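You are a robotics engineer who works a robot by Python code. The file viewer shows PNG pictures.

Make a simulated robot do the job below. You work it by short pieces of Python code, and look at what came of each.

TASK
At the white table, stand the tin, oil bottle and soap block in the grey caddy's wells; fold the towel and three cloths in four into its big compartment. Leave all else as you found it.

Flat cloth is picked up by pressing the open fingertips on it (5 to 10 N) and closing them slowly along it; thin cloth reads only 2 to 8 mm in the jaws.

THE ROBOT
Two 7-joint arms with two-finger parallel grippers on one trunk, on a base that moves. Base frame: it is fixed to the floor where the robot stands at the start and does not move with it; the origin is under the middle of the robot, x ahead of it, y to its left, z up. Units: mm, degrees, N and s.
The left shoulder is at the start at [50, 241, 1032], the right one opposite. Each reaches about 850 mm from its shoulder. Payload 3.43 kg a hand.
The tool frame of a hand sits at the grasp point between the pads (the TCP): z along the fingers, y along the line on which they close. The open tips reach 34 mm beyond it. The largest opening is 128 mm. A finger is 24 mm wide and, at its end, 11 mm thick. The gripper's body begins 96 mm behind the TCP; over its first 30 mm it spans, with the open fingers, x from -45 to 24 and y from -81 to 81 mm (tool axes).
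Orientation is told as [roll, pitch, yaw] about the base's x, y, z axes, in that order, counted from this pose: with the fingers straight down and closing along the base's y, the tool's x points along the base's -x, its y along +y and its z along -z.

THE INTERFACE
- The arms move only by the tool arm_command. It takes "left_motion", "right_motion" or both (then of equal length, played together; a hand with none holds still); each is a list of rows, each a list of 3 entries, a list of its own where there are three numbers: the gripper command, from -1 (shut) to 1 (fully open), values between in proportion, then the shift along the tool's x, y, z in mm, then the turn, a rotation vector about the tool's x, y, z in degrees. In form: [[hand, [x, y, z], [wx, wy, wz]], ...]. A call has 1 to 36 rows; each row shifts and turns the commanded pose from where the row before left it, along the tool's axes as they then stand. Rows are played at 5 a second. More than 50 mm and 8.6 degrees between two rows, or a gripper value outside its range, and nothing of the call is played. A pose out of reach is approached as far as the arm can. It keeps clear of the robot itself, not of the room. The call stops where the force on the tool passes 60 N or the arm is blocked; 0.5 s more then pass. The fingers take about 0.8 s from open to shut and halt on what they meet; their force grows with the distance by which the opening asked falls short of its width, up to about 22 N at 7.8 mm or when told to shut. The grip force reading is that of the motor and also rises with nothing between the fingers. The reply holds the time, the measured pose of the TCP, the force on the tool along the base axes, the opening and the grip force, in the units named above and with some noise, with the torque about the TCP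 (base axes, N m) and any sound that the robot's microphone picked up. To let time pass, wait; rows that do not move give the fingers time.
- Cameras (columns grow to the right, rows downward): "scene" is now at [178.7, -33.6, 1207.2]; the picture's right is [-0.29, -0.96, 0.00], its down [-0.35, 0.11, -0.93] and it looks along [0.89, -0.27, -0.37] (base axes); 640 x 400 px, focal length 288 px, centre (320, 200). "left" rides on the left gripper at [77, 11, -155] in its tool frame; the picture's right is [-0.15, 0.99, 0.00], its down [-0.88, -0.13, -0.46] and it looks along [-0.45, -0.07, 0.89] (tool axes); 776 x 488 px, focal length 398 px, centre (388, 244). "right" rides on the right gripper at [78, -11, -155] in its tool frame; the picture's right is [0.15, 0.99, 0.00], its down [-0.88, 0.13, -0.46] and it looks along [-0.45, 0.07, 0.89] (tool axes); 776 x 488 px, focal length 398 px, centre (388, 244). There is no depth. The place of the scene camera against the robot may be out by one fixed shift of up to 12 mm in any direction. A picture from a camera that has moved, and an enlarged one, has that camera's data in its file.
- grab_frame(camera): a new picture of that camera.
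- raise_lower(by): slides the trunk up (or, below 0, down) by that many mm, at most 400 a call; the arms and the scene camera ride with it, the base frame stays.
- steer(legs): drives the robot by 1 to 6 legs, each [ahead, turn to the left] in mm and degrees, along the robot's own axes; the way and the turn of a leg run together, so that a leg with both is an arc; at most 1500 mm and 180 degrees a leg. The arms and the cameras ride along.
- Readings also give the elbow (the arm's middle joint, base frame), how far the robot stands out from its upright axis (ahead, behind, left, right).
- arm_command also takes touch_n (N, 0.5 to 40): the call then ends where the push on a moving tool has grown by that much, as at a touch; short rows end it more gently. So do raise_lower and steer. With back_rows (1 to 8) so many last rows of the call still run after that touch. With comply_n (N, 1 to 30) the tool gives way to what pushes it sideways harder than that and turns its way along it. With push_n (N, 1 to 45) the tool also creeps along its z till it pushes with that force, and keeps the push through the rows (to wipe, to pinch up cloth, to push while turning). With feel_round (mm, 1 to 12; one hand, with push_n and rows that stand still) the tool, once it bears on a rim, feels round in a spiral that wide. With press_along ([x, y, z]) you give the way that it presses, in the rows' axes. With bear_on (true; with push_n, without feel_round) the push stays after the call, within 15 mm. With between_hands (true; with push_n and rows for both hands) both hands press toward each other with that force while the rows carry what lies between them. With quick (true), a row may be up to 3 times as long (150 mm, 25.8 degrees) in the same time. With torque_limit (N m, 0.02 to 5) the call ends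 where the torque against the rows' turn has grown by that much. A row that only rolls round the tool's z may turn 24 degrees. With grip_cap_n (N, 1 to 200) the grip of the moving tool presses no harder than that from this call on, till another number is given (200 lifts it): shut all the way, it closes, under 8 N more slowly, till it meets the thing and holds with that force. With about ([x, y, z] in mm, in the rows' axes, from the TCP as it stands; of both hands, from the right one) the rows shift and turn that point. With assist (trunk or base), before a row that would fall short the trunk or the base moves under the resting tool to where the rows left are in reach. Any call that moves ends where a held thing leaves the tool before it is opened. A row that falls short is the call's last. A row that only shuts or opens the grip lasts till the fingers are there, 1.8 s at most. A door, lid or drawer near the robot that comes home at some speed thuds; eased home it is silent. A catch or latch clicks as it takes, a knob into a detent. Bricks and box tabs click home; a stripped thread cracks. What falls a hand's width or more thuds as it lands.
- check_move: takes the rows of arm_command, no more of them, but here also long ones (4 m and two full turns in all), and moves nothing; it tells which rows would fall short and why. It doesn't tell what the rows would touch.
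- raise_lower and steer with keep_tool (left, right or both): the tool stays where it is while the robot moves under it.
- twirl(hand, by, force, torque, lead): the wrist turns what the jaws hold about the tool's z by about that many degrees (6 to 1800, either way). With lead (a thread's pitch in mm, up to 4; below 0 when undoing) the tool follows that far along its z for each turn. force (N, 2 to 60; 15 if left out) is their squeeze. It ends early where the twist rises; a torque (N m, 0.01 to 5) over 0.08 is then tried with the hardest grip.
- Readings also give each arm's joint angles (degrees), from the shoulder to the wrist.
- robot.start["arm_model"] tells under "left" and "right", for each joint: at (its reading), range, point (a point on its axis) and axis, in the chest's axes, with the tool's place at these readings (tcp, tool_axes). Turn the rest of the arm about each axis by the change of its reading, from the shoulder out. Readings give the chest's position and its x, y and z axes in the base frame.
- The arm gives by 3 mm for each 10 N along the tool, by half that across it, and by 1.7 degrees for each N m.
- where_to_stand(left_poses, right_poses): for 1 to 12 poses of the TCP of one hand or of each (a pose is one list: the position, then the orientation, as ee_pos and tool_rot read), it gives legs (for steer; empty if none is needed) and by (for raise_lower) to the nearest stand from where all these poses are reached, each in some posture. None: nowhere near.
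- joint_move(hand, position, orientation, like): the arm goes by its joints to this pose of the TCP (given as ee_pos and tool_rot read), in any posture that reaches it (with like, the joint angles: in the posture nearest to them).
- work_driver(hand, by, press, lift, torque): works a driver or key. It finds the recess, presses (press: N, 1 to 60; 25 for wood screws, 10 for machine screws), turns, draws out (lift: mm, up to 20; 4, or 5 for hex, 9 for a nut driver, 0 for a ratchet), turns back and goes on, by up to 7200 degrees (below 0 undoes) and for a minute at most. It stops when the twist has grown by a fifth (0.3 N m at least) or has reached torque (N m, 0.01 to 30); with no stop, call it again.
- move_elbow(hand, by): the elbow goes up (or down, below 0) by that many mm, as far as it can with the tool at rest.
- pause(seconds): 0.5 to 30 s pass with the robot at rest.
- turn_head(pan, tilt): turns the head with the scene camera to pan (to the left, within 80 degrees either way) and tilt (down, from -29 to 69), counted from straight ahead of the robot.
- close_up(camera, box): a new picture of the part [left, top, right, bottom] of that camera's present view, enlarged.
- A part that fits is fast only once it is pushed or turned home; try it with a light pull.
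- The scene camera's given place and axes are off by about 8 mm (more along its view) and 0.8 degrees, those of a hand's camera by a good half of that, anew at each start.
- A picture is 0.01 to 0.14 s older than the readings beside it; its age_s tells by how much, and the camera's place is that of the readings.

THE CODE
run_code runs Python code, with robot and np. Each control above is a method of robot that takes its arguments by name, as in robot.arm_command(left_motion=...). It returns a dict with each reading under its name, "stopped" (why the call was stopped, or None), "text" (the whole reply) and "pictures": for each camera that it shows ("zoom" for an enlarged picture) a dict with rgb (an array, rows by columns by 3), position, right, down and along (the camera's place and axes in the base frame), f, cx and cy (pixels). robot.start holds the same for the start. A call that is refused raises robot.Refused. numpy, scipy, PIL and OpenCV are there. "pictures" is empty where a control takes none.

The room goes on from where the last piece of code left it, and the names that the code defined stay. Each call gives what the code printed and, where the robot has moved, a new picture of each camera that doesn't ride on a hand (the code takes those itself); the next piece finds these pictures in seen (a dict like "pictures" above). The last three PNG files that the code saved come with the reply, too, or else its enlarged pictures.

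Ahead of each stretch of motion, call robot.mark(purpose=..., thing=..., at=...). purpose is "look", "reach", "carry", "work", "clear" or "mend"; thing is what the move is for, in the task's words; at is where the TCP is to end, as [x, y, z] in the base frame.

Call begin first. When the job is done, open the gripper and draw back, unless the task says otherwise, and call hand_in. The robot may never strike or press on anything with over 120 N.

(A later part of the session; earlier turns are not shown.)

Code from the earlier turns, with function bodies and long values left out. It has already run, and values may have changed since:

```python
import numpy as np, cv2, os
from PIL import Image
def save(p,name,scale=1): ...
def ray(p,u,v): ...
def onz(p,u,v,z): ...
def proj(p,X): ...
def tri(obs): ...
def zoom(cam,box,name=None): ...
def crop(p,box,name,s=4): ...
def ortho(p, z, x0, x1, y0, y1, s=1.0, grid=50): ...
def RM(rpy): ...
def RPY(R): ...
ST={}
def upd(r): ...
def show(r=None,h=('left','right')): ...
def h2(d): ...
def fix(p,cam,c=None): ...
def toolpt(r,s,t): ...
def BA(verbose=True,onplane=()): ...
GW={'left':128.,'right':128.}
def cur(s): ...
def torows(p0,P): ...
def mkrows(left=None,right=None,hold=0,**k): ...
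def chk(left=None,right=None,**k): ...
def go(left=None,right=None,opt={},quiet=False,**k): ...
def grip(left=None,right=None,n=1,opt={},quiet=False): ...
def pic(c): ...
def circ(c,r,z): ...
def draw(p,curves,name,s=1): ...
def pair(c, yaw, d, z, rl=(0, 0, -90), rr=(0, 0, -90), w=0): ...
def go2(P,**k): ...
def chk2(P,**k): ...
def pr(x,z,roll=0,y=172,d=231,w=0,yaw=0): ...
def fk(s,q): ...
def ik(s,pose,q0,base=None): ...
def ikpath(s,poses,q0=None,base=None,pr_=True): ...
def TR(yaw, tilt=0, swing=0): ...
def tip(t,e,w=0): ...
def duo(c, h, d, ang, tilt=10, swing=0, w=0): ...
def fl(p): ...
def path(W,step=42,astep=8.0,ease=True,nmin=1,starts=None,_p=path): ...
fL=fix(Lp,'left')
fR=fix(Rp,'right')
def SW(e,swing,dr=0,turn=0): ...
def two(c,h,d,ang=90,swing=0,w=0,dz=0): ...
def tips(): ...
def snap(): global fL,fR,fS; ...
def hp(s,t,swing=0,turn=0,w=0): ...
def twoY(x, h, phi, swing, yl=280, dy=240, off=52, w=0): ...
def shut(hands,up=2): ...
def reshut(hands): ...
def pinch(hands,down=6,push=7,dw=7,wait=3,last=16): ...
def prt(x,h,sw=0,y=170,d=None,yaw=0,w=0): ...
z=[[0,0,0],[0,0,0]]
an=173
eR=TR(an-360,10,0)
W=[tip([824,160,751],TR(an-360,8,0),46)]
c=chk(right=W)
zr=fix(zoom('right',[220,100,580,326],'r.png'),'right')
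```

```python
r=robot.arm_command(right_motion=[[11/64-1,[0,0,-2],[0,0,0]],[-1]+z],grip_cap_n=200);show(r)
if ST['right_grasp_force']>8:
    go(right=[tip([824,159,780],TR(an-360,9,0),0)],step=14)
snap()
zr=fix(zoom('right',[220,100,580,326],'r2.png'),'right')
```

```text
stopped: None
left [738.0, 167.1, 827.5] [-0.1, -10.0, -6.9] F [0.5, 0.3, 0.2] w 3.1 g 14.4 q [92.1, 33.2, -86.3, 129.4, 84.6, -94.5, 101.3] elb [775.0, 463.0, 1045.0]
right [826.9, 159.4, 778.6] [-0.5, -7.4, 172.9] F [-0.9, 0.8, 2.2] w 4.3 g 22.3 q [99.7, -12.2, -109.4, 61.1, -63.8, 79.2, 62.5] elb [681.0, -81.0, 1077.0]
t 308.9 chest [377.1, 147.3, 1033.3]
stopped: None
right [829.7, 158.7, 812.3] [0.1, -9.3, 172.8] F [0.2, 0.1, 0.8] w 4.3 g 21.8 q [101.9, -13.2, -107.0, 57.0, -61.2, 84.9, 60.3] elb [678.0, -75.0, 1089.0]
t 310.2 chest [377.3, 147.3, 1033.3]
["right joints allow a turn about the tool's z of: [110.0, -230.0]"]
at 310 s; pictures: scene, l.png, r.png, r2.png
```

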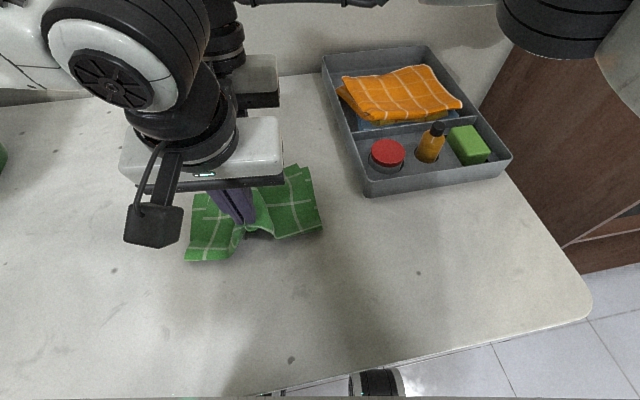

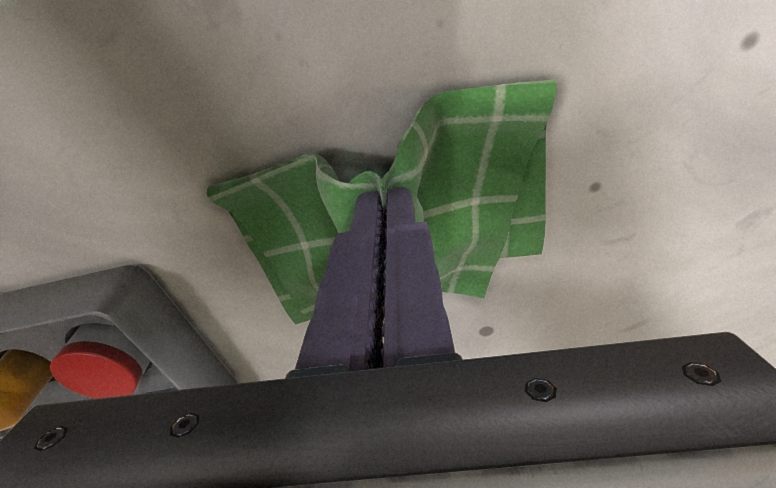

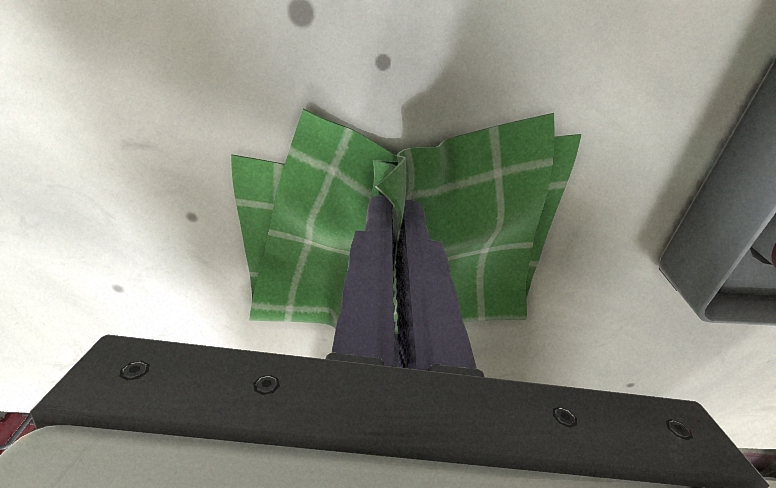

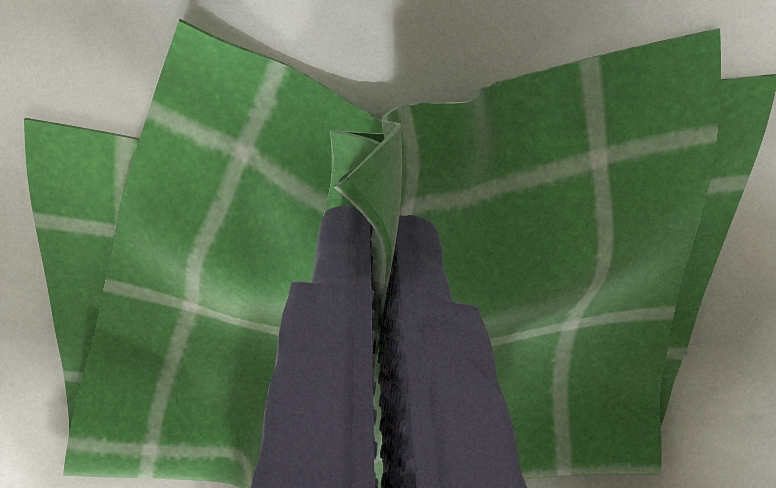

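```python
show();T=tips();print(T)
def duoG(c,h,ang,swing=0,w=0,d=81,off=17,tilt=10):
    # as duo, but the right hand grips 'off' mm deeper down the cloth
    L,R=duo(c,h,d,ang,tilt=tilt,swing=swing,w=w)
    n=np.array([np.cos(np.radians(ang-90)),np.sin(np.radians(ang-90))])
    dv=np.r_[n*np.sin(np.radians(swing)),-np.cos(np.radians(swing))]*off
    R=list(np.array(R[:3])+dv)+list(R[3:])
    return L,R
cg=(T['left'][:2]+T['right'][:2])/2
P=[duoG(cg,840,174),duoG(cg+[8,-6],900,165,swing=4),duoG((825,120),935,135,swing=14)]
c=chk2(P,step=26,astep=7)
if 'every' in c['text']:
    robot.mark(purpose='carry',thing='green cloth',at=[900,-200,835])
    go2(P,step=26,astep=7)
snap()
Z=fix(zoom('scene',[160,40,400,220],'y.png'),'scene')
```

```text
left [738.1, 167.1, 827.5] [-0.1, -10.0, -6.9] F [0.4, 0.3, 0.4] w 3.1 g 14.4 q [92.1, 33.2, -86.3, 129.4, 84.6, -94.5, 101.3] elb [775.0, 463.0, 1045.0]
right [829.7, 158.7, 812.3] [0.1, -9.3, 172.8] F [0.2, 0.1, 0.8] w 4.3 g 21.8 q [101.9, -13.2, -107.0, 57.0, -61.2, 84.9, 60.3] elb [678.0, -75.0, 1089.0]
t 310.2 chest [377.3, 147.3, 1033.3]
{'left': array([743.95, 166.33, 794.02]), 'right': array([824.24, 159.33, 778.75])}
10 rows: every row is in reach
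stopped: None
left [787.2, 145.9, 967.2] [14.3, -9.4, -47.7] F [0.9, 0.9, 1.5] w 3.1 g 14.8 q [114.3, 25.9, -84.8, 112.2, 100.1, -101.6, 52.2] elb [759.0, 430.0, 1153.0]
right [855.5, 84.6, 951.8] [-14.0, -9.9, 137.6] F [0.3, -0.4, 0.3] w 4.3 g 22.3 q [115.6, 11.3, -101.0, 75.5, -54.9, 76.8, 92.0] elb [637.0, -200.0, 1163.0]
t 312.6 chest [377.4, 147.2, 1033.2]
["left joints allow a turn about the tool's z of: [220.0, -120.0]", "right joints allow a turn about the tool's z of: [110.0, -270.0]"]
at 313 s; pictures: scene, l.png, r.png, y.png
```

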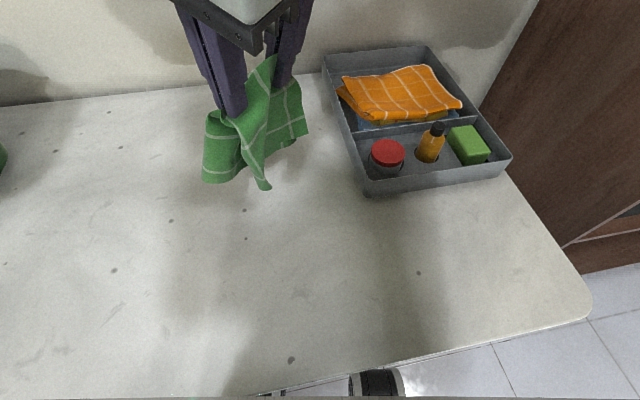

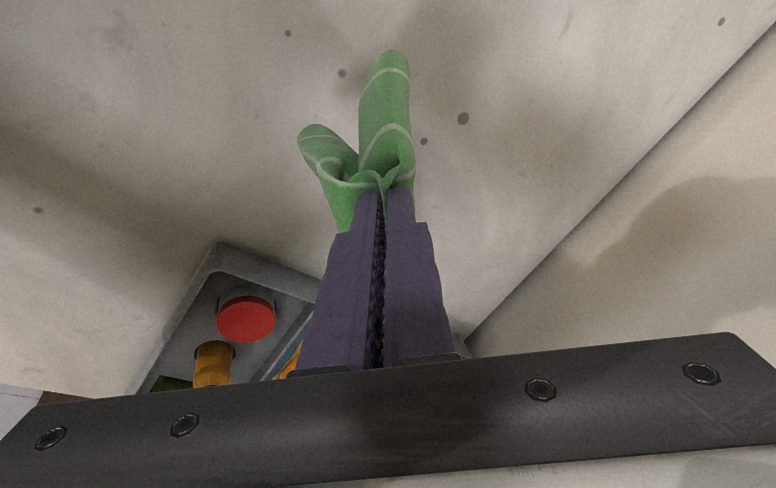

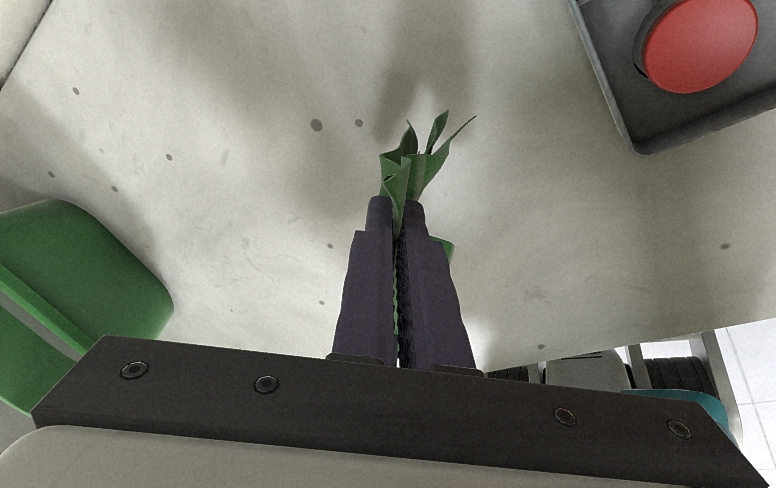

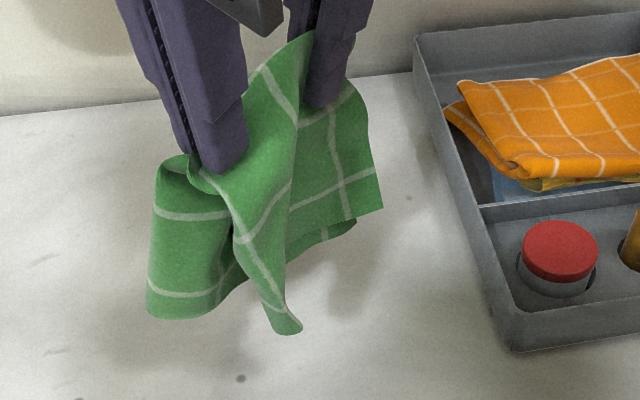

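```python
P=[duoG((885,70),945,104,swing=26,d=88,off=15)]
c=chk2(P,step=26,astep=7)
if 'every' in c['text']:
    go2(P,step=26,astep=7)
snap()
zr=fix(zoom('right',[330,90,560,300],'r.png'),'right')
zl=fix(zoom('left',[230,30,460,260],'l.png'),'left')
Z=fix(zoom('scene',[210,10,410,170],'y.png'),'scene')
```

```text
6 rows: every row is in reach
stopped: None
left [859.4, 115.2, 975.0] [26.5, -9.1, -80.5] F [0.6, -2.5, 0.4] w 3.1 g 15.1 q [112.5, 25.9, -86.9, 107.6, 85.3, -94.2, 15.2] elb [763.0, 429.0, 1145.0]
right [888.4, 19.9, 960.9] [-26.7, -8.7, 108.7] F [-0.1, 3.3, 0.5] w 4.3 g 21.6 q [124.1, 24.1, -110.8, 93.0, -66.9, 56.7, 124.9] elb [589.0, -259.0, 1191.0]
t 314.7 chest [377.2, 147.2, 1034.0]
["left joints allow a turn about the tool's z of: [180.0, -160.0]", "right joints allow a turn about the tool's z of: [70.0, -300.0]"]
at 319 s; pictures: scene, r.png, l.png, y.png
```

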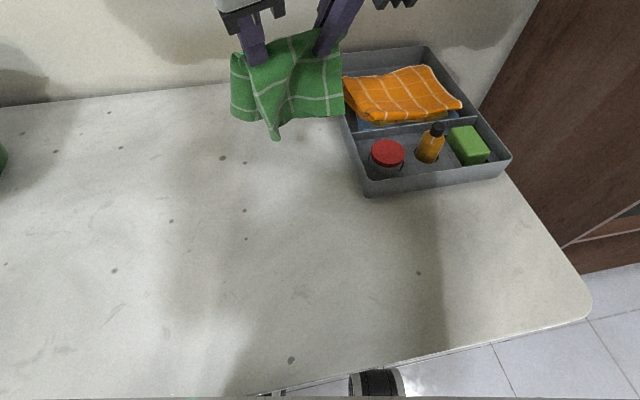

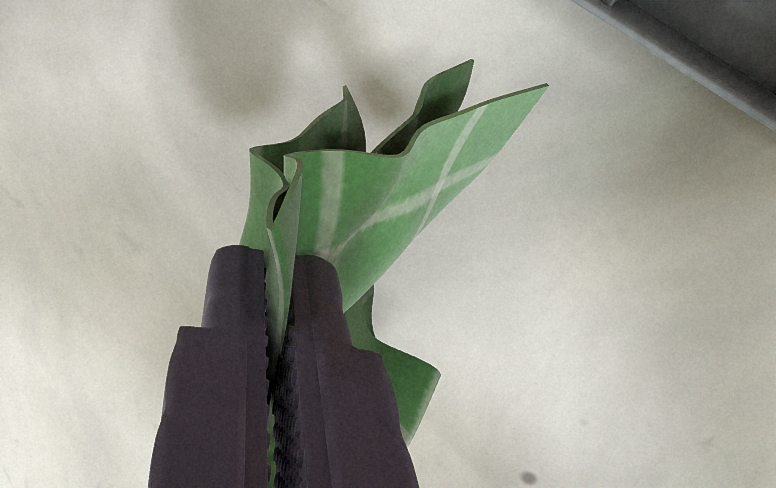

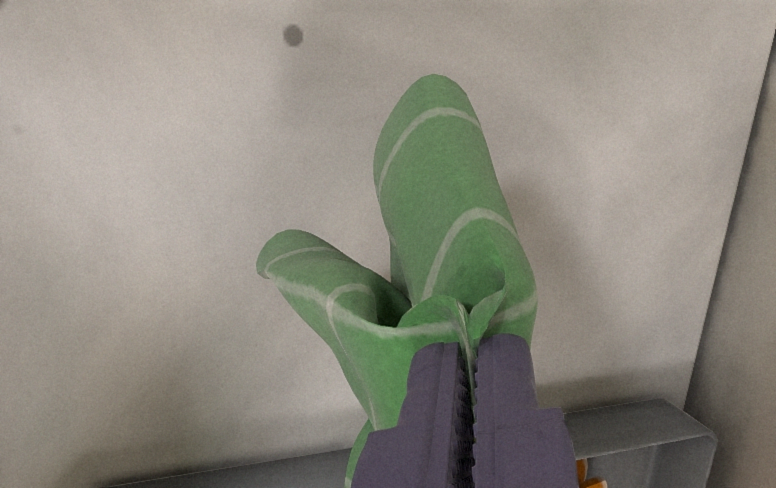

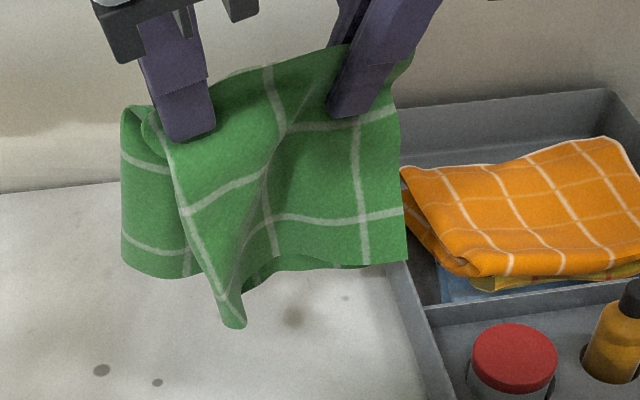

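```python
def duoG(c,h,ang,swing=0,w=0,d=86,off=36,tl=10,tr=6):
    L=duo(c,h,d,ang,tilt=tl,swing=swing,w=w)[0];R=duo(c,h,d,ang,tilt=tr,swing=swing,w=w)[1]
    n=np.array([np.cos(np.radians(ang-90)),np.sin(np.radians(ang-90))])
    dv=np.r_[n*np.sin(np.radians(swing)),-np.cos(np.radians(swing))]*off
    R=list(np.array(R[:3])+dv)+list(R[3:])
    return L,R
P=[duoG((905,50),955,100,swing=26)]
c=chk2(P,step=14,astep=7)
if 'every' in c['text']:
    go2(P,step=14,astep=7)
snap()
zr=fix(zoom('right',[330,90,560,300],'r.png'),'right')
zl=fix(zoom('left',[230,30,460,260],'l.png'),'left')
Z=fix(zoom('scene',[220,0,420,160],'y.png'),'scene')
```

```text
4 rows: every row is in reach
stopped: None
left [882.4, 95.9, 984.8] [26.2, -9.0, -84.3] F [-0.6, -0.1, -0.4] w 3.1 g 15.1 q [111.8, 23.3, -86.3, 100.2, 85.0, -92.6, 6.9] elb [766.0, 415.0, 1144.0]
right [914.6, 4.0, 952.9] [-25.9, -5.3, 102.4] F [0.3, -0.4, 0.6] w 4.3 g 22.0 q [124.1, 20.2, -113.6, 87.9, -69.3, 58.2, 129.1] elb [599.0, -241.0, 1194.0]
t 322.4 chest [377.4, 147.3, 1034.0]
["left joints allow a turn about the tool's z of: [180.0, -160.0]", "right joints allow a turn about the tool's z of: [60.0, -300.0]"]
at 323 s; pictures: scene, r.png, l.png, y.png
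```

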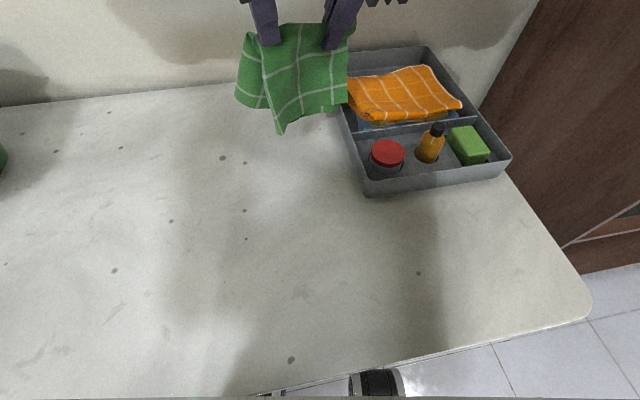

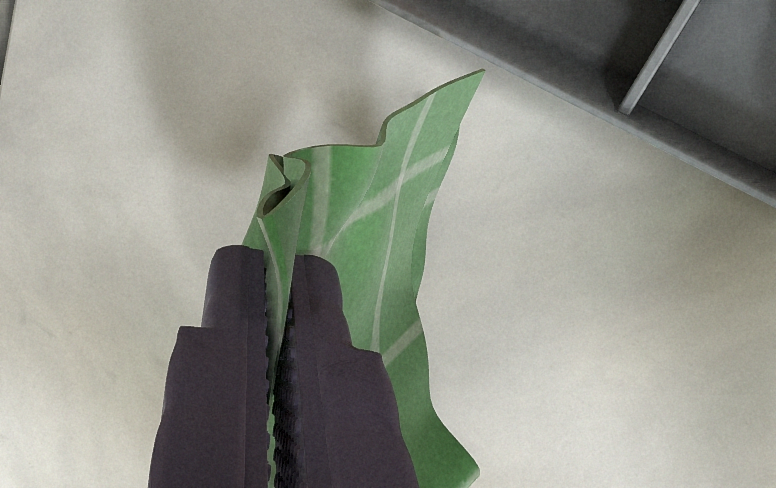

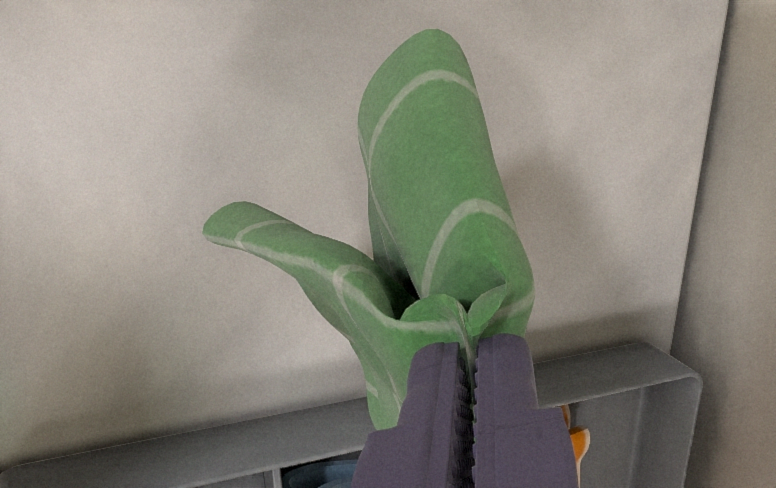

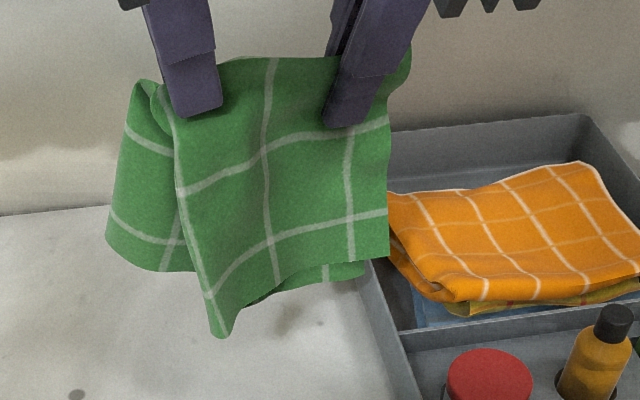

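```python
T=tips();print(T)
u=np.array([np.cos(np.radians(100)),np.sin(np.radians(100)),0]);n=np.array([u[1],-u[0],0])
def loc(X): d=X-T['left'];return np.round([d@u,d@n,d[2]])
for nm,o in [('nearL',[(zl,207,232),(Z,222,337),(zr,478,472)]),('farL',[(zl,435,32),(Z,108,243)]),('nearR',[(zr,484,69),(Z,389,256)])]:
    X,e=tri(o);print(nm,X,e,loc(X))
print(loc(T['right']))
Rp=pic('right');save(Rp,'r.png');Lp=pic('left');save(Lp,'l.png')
```

```text
{'left': array([897.81,  92.64, 954.67]), 'right': array([928.5 ,   9.95, 922.45])}
nearL [861.07  96.17 825.29] [0.9, 1.1, 0.3] [  10.  -36. -129.]
farL [933.27 155.7  850.75] [1.1, 1.1] [  56.   46. -104.]
nearR [920.08 -26.43 820.87] [0.5, 0.5] [-121.    1. -134.]
[-87.  16. -32.]
at 323 s; pictures: r.png, l.png
```

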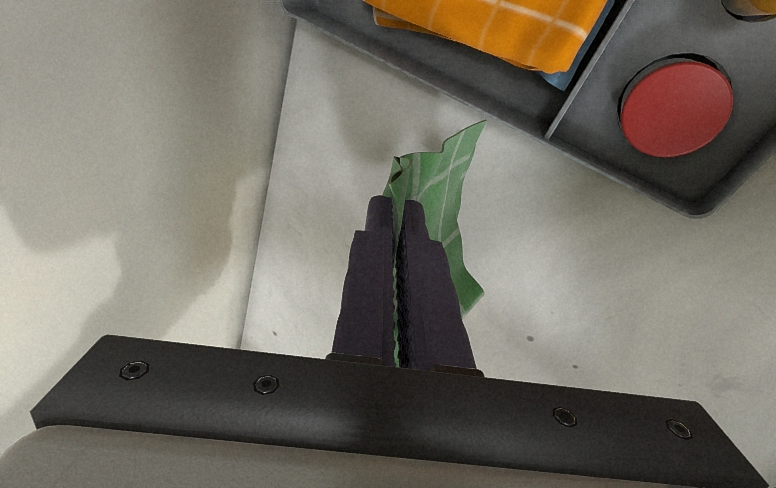

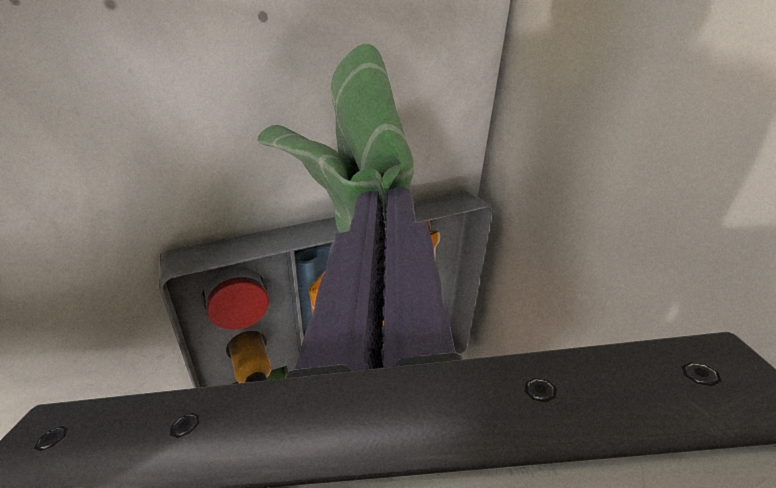

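```python
P=[duoG((872,125),925,100,swing=34),duoG((848,165),888,100,swing=40),duoG((868,169),866,100,swing=42),duoG((935,181),838,100,swing=46)]
c=chk2(P+[duoG((950,184),790,100,swing=25)],step=22,astep=7)
if 'every' in c['text']:
    robot.mark(purpose='mend',thing='green cloth',at=[945,142,790])
    go2(P,step=22,astep=7)
snap()
Z=fix(zoom('scene',[120,70,360,250],'y.png'),'scene')
```

```text
17 rows: every row is in reach
stopped: None
left [902.2, 225.3, 861.1] [46.2, -7.0, -87.0] F [2.0, -1.2, -0.6] w 3.1 g 15.0 q [102.0, 47.0, -105.1, 131.6, 45.1, -84.6, 18.5] elb [741.0, 532.0, 1075.0]
right [944.9, 135.2, 837.2] [-46.0, -4.3, 104.2] F [-1.0, -0.9, 0.2] w 4.3 g 21.9 q [87.2, 9.3, -92.6, 93.0, -133.6, 62.0, 160.4] elb [669.0, -196.0, 1017.0]
t 326.4 chest [377.3, 147.2, 1033.2]
["left joints allow a turn about the tool's z of: [210.0, -240.0]", "right joints allow a turn about the tool's z of: [50.0, -200.0]"]
at 327 s; pictures: scene, l.png, r.png, y.png
```

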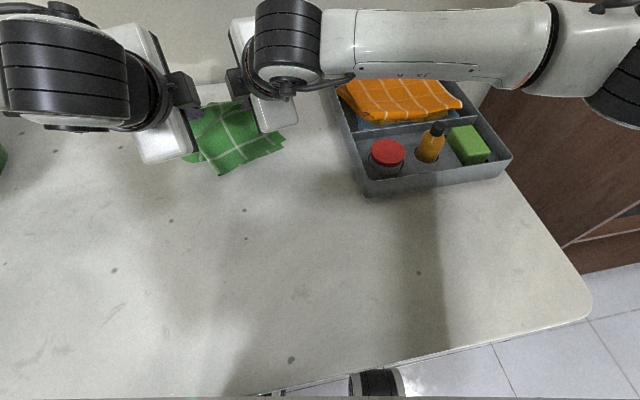

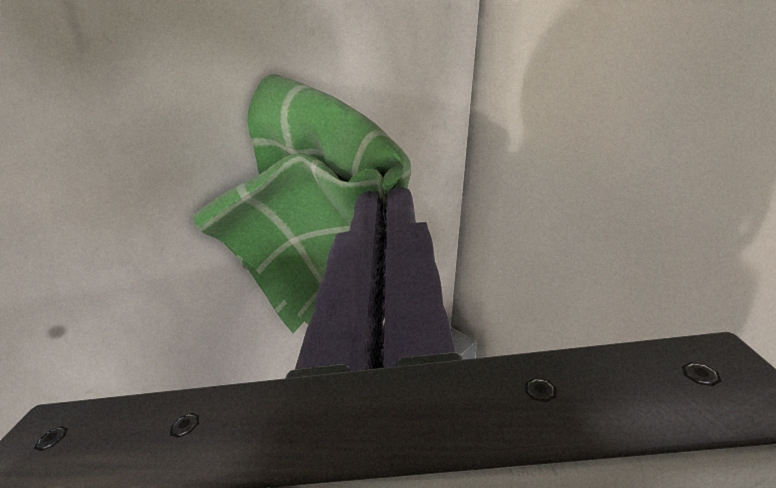

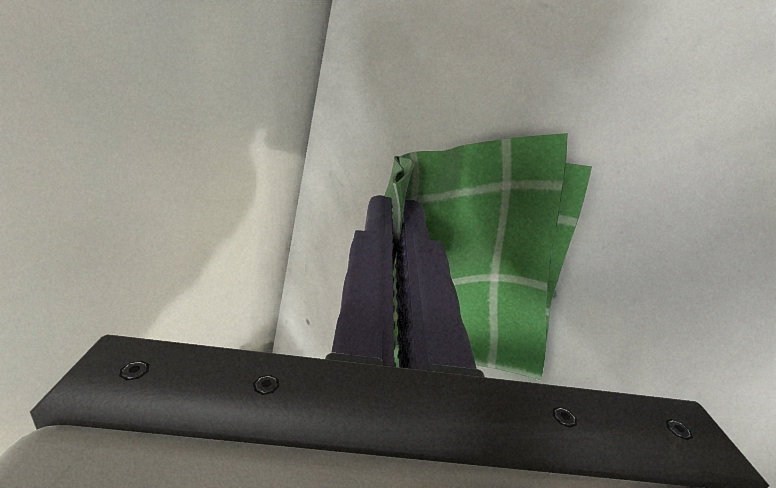

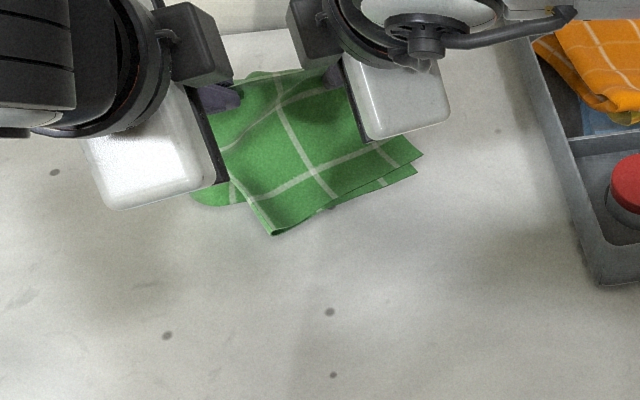

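```python
robot.mark(purpose='mend',thing='green cloth',at=[860,40,880])
grip(right=34,quiet=True)
eL=TR(-80,10,46)
Rw=[tip([935,125,850],TR(-258,6,-40),34),tip([890,60,865],TR(-240,4,-18),34),tip([850,30,850],TR(-215,0,0),34)]
Lw=[tip([932,222,834],eL,0),tip([955,200,800],TR(-82,6,30),0),tip([980,172,756],TR(-85,3,14),0)]
c=chk(Lw,Rw,step=26)
if 'every' in c['text']:
    go(Lw,Rw,step=26)
snap()
Z=fix(zoom('scene',[120,70,360,250],'y.png'),'scene')
```

```text
11 rows: every row is in reach
stopped: None
left [970.8, 172.7, 790.0] [14.3, -3.0, -85.8] F [1.6, 1.3, 4.3] w 3.1 g 15.0 q [95.1, 30.2, -100.1, 85.7, 82.0, -75.8, -15.7] elb [779.0, 448.0, 1054.0]
right [849.6, 30.1, 884.1] [0.0, -0.1, 145.0] F [-0.9, -0.5, -0.8] w 33.9 g 0.1 q [98.4, 10.6, -85.9, 77.3, -83.0, 97.4, 89.9] elb [663.0, -202.0, 1079.0]
t 330.3 chest [377.0, 147.3, 1032.7]
["left joints allow a turn about the tool's z of: [150.0, -190.0]", "right joints allow a turn about the tool's z of: [80.0, -260.0]"]
at 330 s; pictures: scene, l.png, r.png, y.png
```

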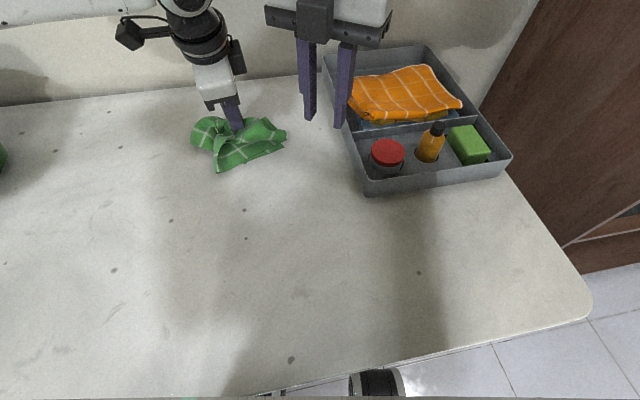

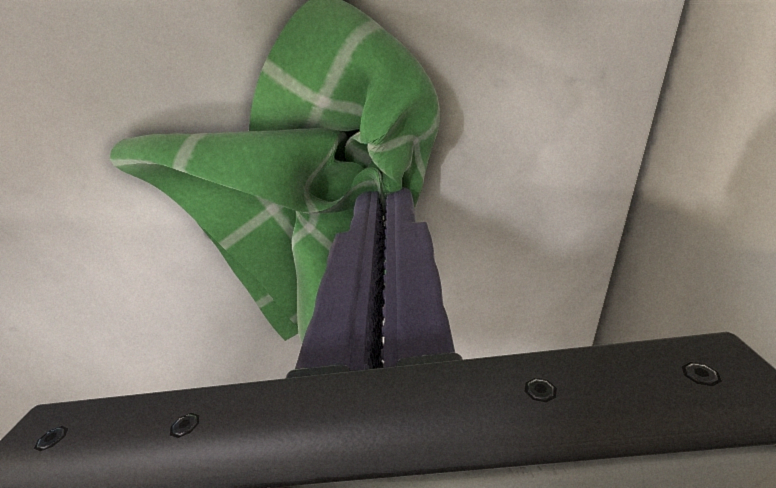

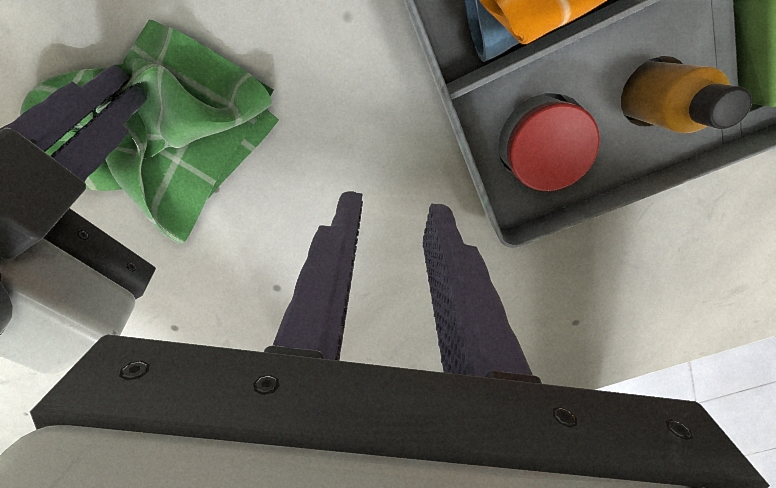

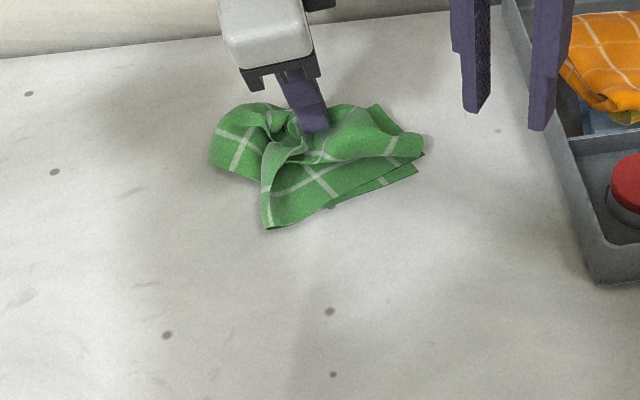

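```python
robot.mark(purpose='mend',thing='green cloth',at=[940,310,880])
grip(left=30,quiet=True)
go(left=[tip([972,174,790],TR(-85,3,12),32),tip([945,300,850],TR(-90,0,0),36)])
snap()
Z=fix(zoom('scene',[175,100,305,185],'y.png'),'scene')
a=ortho(Z,748,840,1040,70,300,3,25);b=ortho(fR,748,840,1040,70,300,3,25)
Image.fromarray(np.hstack([a,b])).save('o.png')
```

```text
stopped: None
left [945.3, 300.4, 883.7] [-0.1, 0.1, -90.3] F [-0.6, 0.5, -0.1] w 35.1 g 0.0 q [103.4, 44.7, -94.5, 83.8, 99.0, -96.2, -38.6] elb [745.0, 522.0, 1085.0]
t 332.7 chest [377.3, 147.2, 1032.4]
["left joints allow a turn about the tool's z of: [130.0, -210.0]"]
at 333 s; pictures: scene, r.png, y.png, o.png
```

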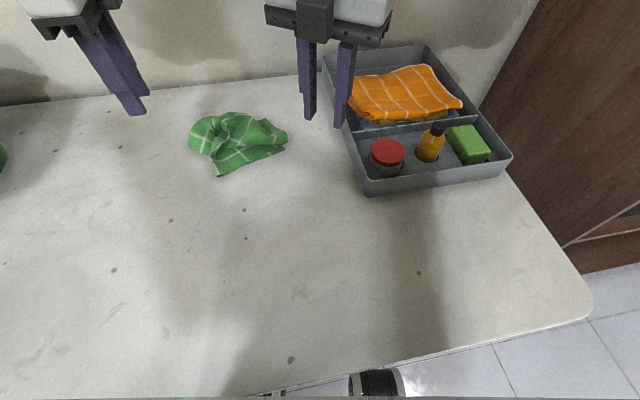

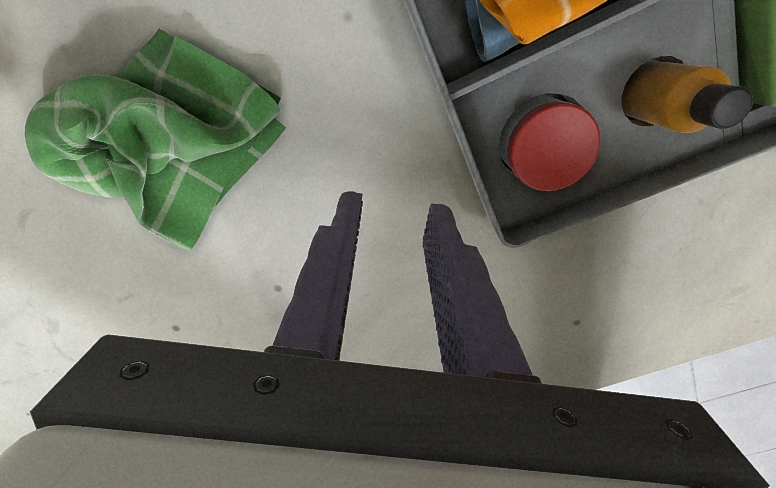

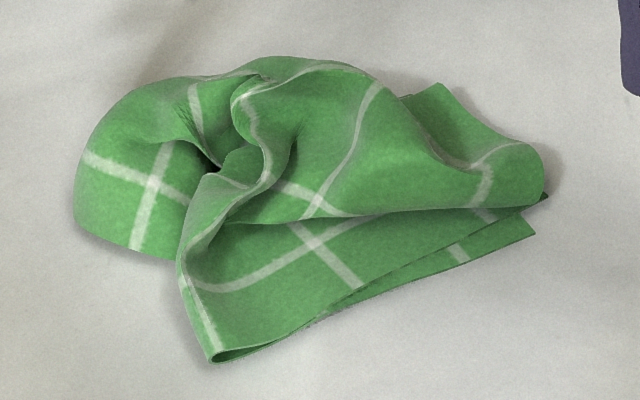

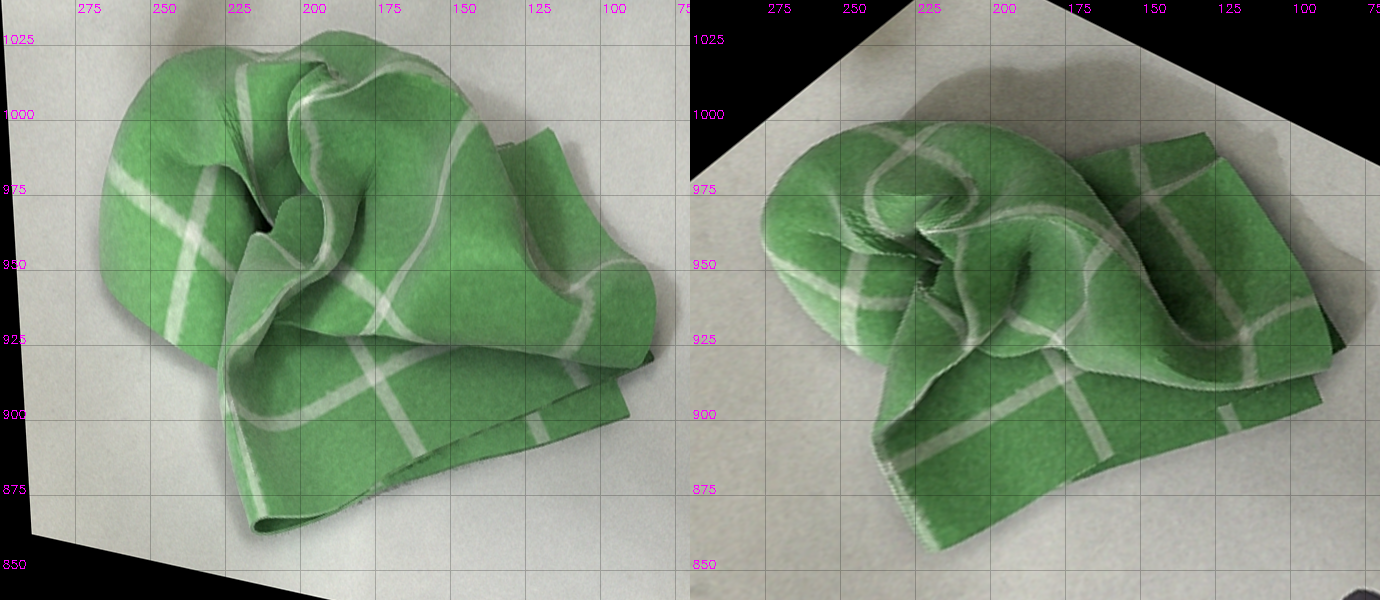

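```python
print(tri([(Z,213,362),(fR,191,249)]),tri([(Z,181,275),(fR,140,224)]))
eR=TR(-161,-5,0);pc=np.array([880.5,214.0])
Rw=[tip([862,130,835],TR(-188,-3,0),26),tip([879,208,790],eR,23),tip([pc[0],pc[1],764],eR,23)]
Lw=[tip([945,320,855],TR(-92,0,0),36),tip([950,385,870],TR(-100,0,0),36),tip([950,390,872],TR(-100,0,0),36)]
c=chk(Lw,Rw)
c2=chk(right=Rw+[tip([670,165,760],eR,0)])
if 'every' in c['text']:
    robot.mark(purpose='mend',thing='green cloth',at=[878,213,777])
    go(Lw,Rw)
snap()
zr=fix(zoom('right',[280,110,520,300],'r.png'),'right')
```

```text
(array([858.35, 213.24, 753.43]), [0.4, 0.4]) (array([895.06, 223.11, 764.26]), [2.2, 2.2])
9 rows: right hand would fall short: row 8, 9 (row 8: the arm would meet the robot's body; short by 18.0 mm and 2.0 degrees; no clear posture reaches the last pose from here; it does with the base 100.0 mm ahead and 0.0 to the left; it does with the tool turned by [14.0, 5.0, 1.0] degrees about the base axes; with assist the robot looks for a place from which the rows are in reach)
14 rows: right hand would fall short: row 8 (row 8: the arm would meet the robot's body; short by 26.0 mm and 2.0 degrees; another posture of the arm reaches the last pose; with assist the robot looks for a place from which the rows are in reach)
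at 333 s; pictures: scene, l.png, r.png
```

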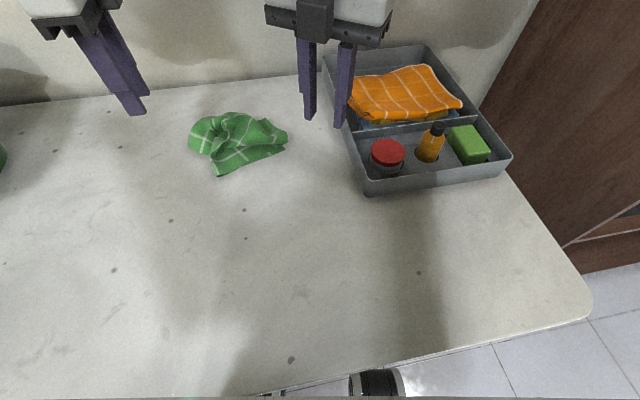

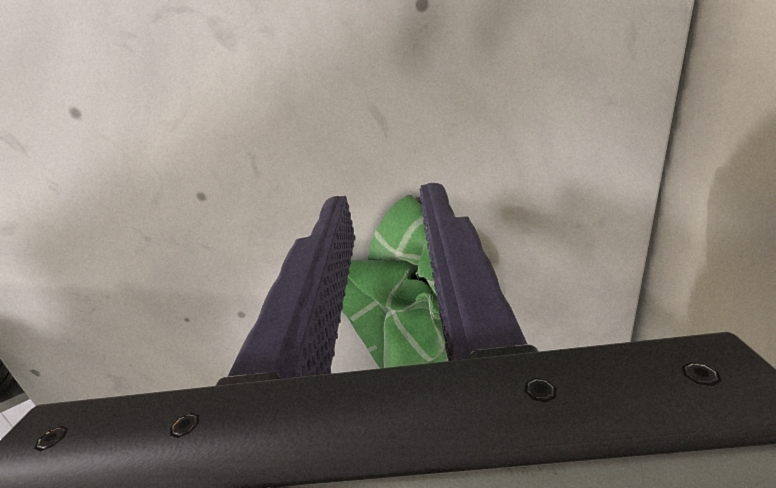

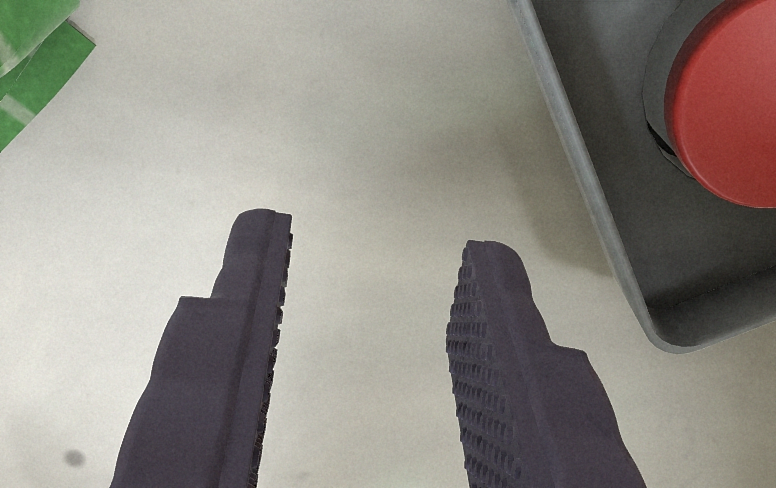

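```python
pc=np.array([878.5,212.0])
for t in (-10,-13,-16,-20):
    eR=TR(-163,t,0)
    Rw=[tip([862,130,835],TR(-188,t*0.6,0),26),tip([876,207,790],eR,24),tip([pc[0],pc[1],768],eR,24)]
    c2=chk(right=Rw+[tip([pc[0],pc[1],742],eR,24),tip([670,165,760],eR,0)],step=20)
    if 'every' in c2['text']: break
c=chk(Lw,Rw)
if 'every' in c['text'] and 'every' in c2['text']:
    robot.mark(purpose='mend',thing='green cloth',at=[872,210,777])
    go(Lw,Rw)
snap()
zr=fix(zoom('right',[280,110,520,300],'r.png'),'right')
Z=fix(zoom('scene',[175,110,305,195],'y.png'),'scene')
```

```text
24 rows: every row is in reach
9 rows: every row is in reach
stopped: None
left [950.2, 389.5, 906.3] [-0.1, 0.0, -99.7] F [0.8, -0.8, 0.4] w 35.1 g 0.1 q [106.0, 54.7, -93.8, 82.6, 98.0, -100.4, -59.0] elb [714.0, 567.0, 1085.0]
right [872.3, 210.6, 801.2] [0.1, 10.1, -163.0] F [-0.7, -0.1, 2.0] w 23.4 g 0.0 q [91.5, -15.9, -92.1, 60.4, -95.0, 81.8, 47.3] elb [682.0, -61.0, 1040.0]
t 334.9 chest [377.2, 147.3, 1033.0]
["left joints allow a turn about the tool's z of: [110.0, -230.0]", "right joints allow a turn about the tool's z of: [120.0, -220.0]"]
at 335 s; pictures: scene, l.png, r.png, y.png
```

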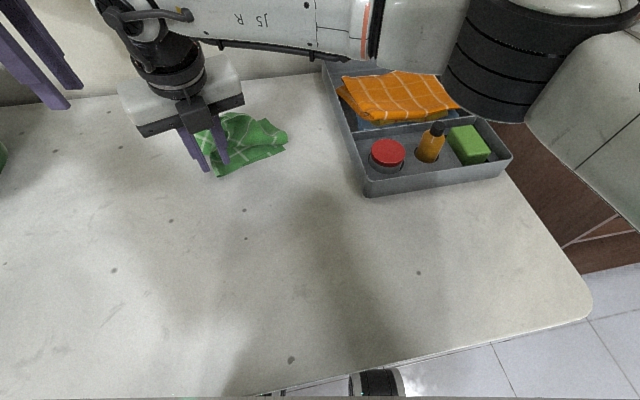

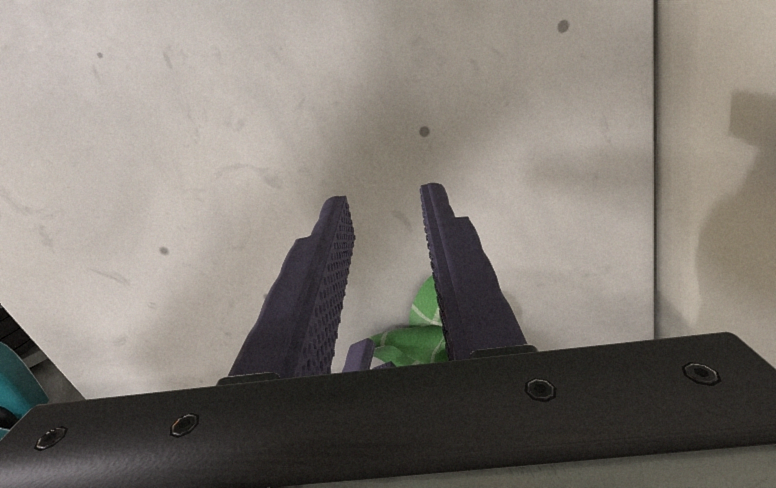

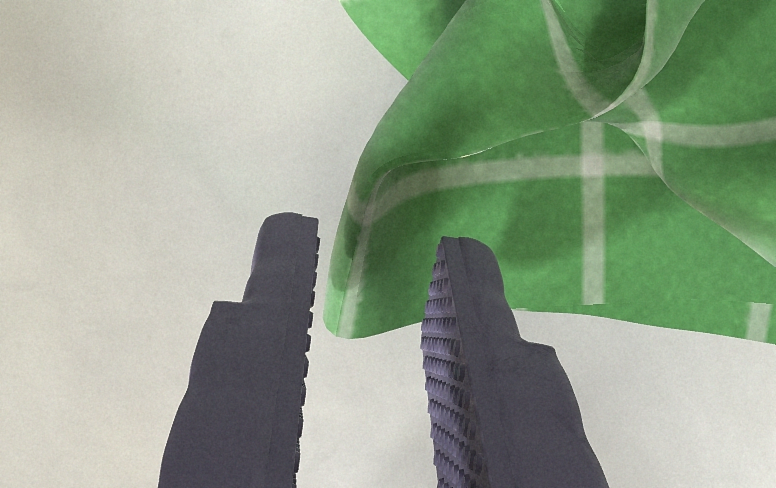

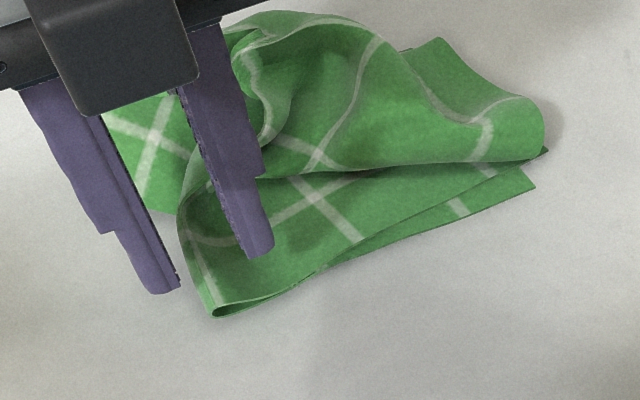

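```python
import inspect
snap()
show()
from PIL import Image
Image.fromarray(fS['rgb']).resize((1280,800)).save('s.png')
```

```text
left [950.2, 389.5, 906.3] [-0.1, 0.0, -99.7] F [0.8, -0.8, 0.4] w 35.1 g 0.1 q [106.0, 54.7, -93.8, 82.6, 98.0, -100.4, -59.0] elb [714.0, 567.0, 1085.0]
right [872.3, 210.6, 801.2] [0.1, 10.1, -163.0] F [-0.7, -0.1, 2.0] w 23.4 g 0.0 q [91.5, -15.9, -92.1, 60.4, -95.0, 81.8, 47.3] elb [682.0, -61.0, 1040.0]
t 334.9 chest [377.2, 147.3, 1033.0]
at 335 s; pictures: l.png, r.png, s.png
```

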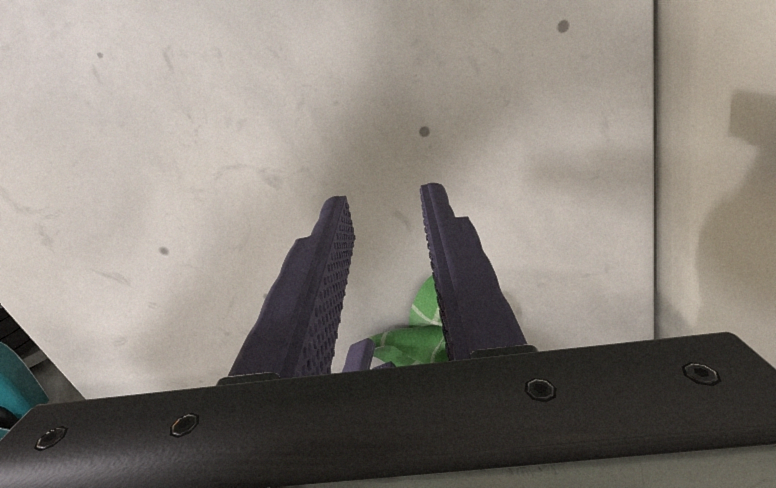

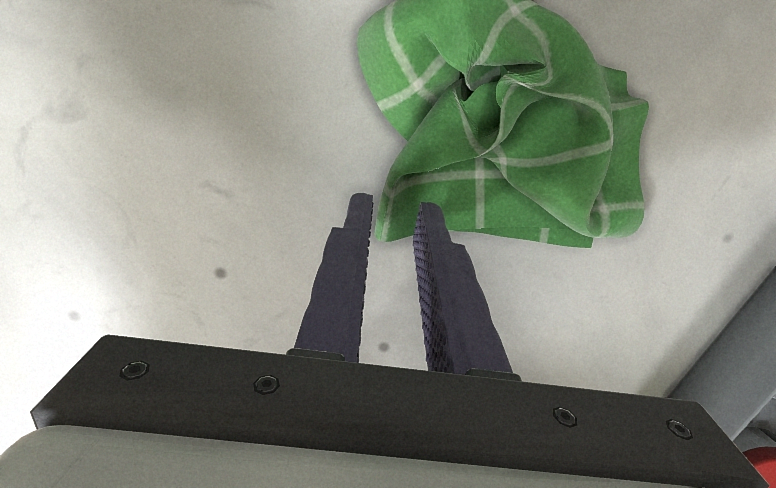

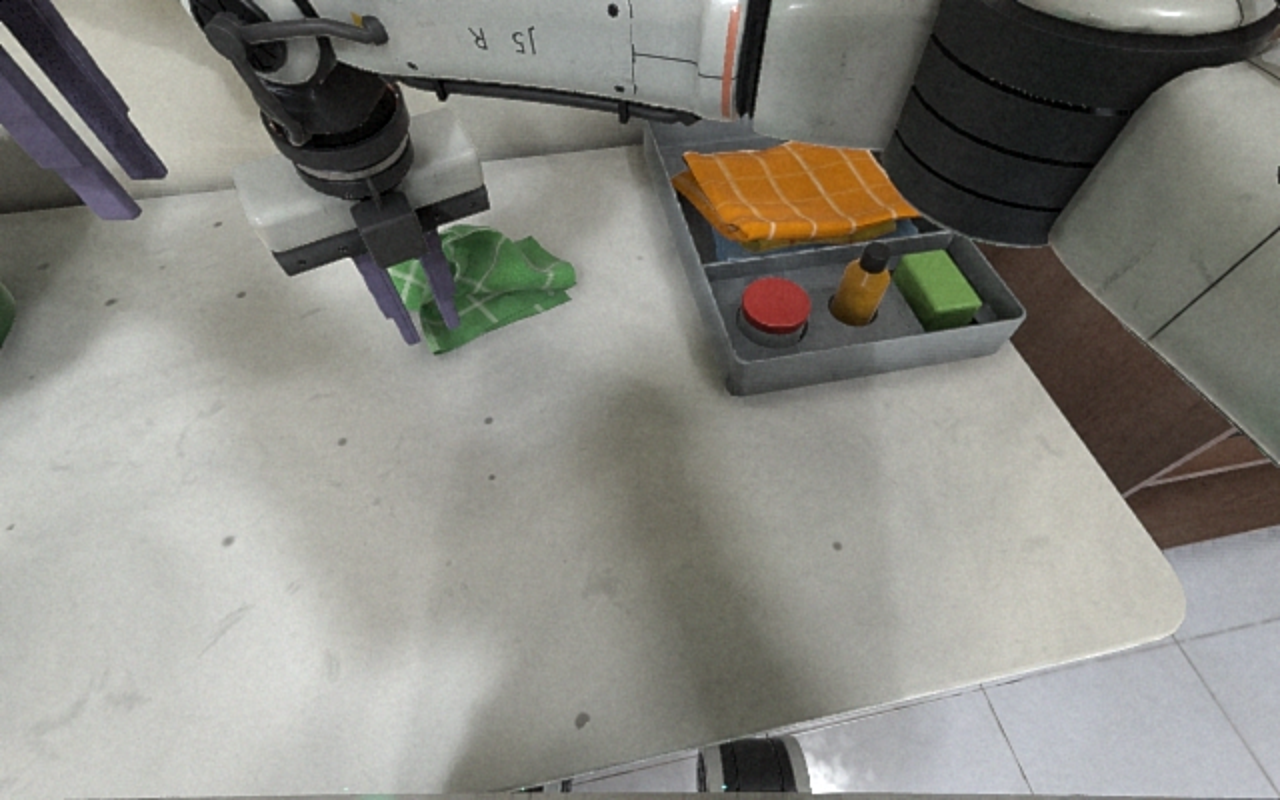

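```python
robot.mark(purpose='mend',thing='green cloth',at=[872,210,776])
go(right=[tip([pc[0],pc[1],750],eR,GW['right'])])
pinch(['right'])
snap()
Image.fromarray(fS['rgb']).resize((1280,800)).save('s.png')
```

```text
stopped: None
right [873.5, 210.0, 783.2] [0.1, 10.1, -163.1] F [0.5, -0.3, 0.6] w 23.4 g 0.0 q [89.8, -15.9, -93.4, 60.1, -96.0, 80.2, 47.4] elb [682.0, -61.0, 1031.0]
t 335.7 chest [377.3, 147.3, 1033.0]
["right joints allow a turn about the tool's z of: [120.0, -220.0]"]
stopped: None
right [874.8, 210.5, 777.9] [0.4, 10.2, -163.0] F [-0.8, -1.5, 5.7] w 16.0 g 1.2 q [89.3, -16.4, -93.9, 59.3, -96.4, 79.8, 47.2] elb [682.0, -58.0, 1028.0]
t 337.3 chest [377.0, 147.2, 1033.0]
stopped: None
right [874.2, 211.0, 780.4] [-0.1, 10.1, -163.1] F [-1.1, -1.0, 10.5] w 5.9 g 16.7 q [89.4, -16.1, -93.5, 59.5, -96.1, 79.7, 47.1] elb [682.0, -60.0, 1029.0]
t 338.3 chest [376.6, 147.2, 1033.0]
at 338 s; pictures: scene, l.png, r.png, s.png
```

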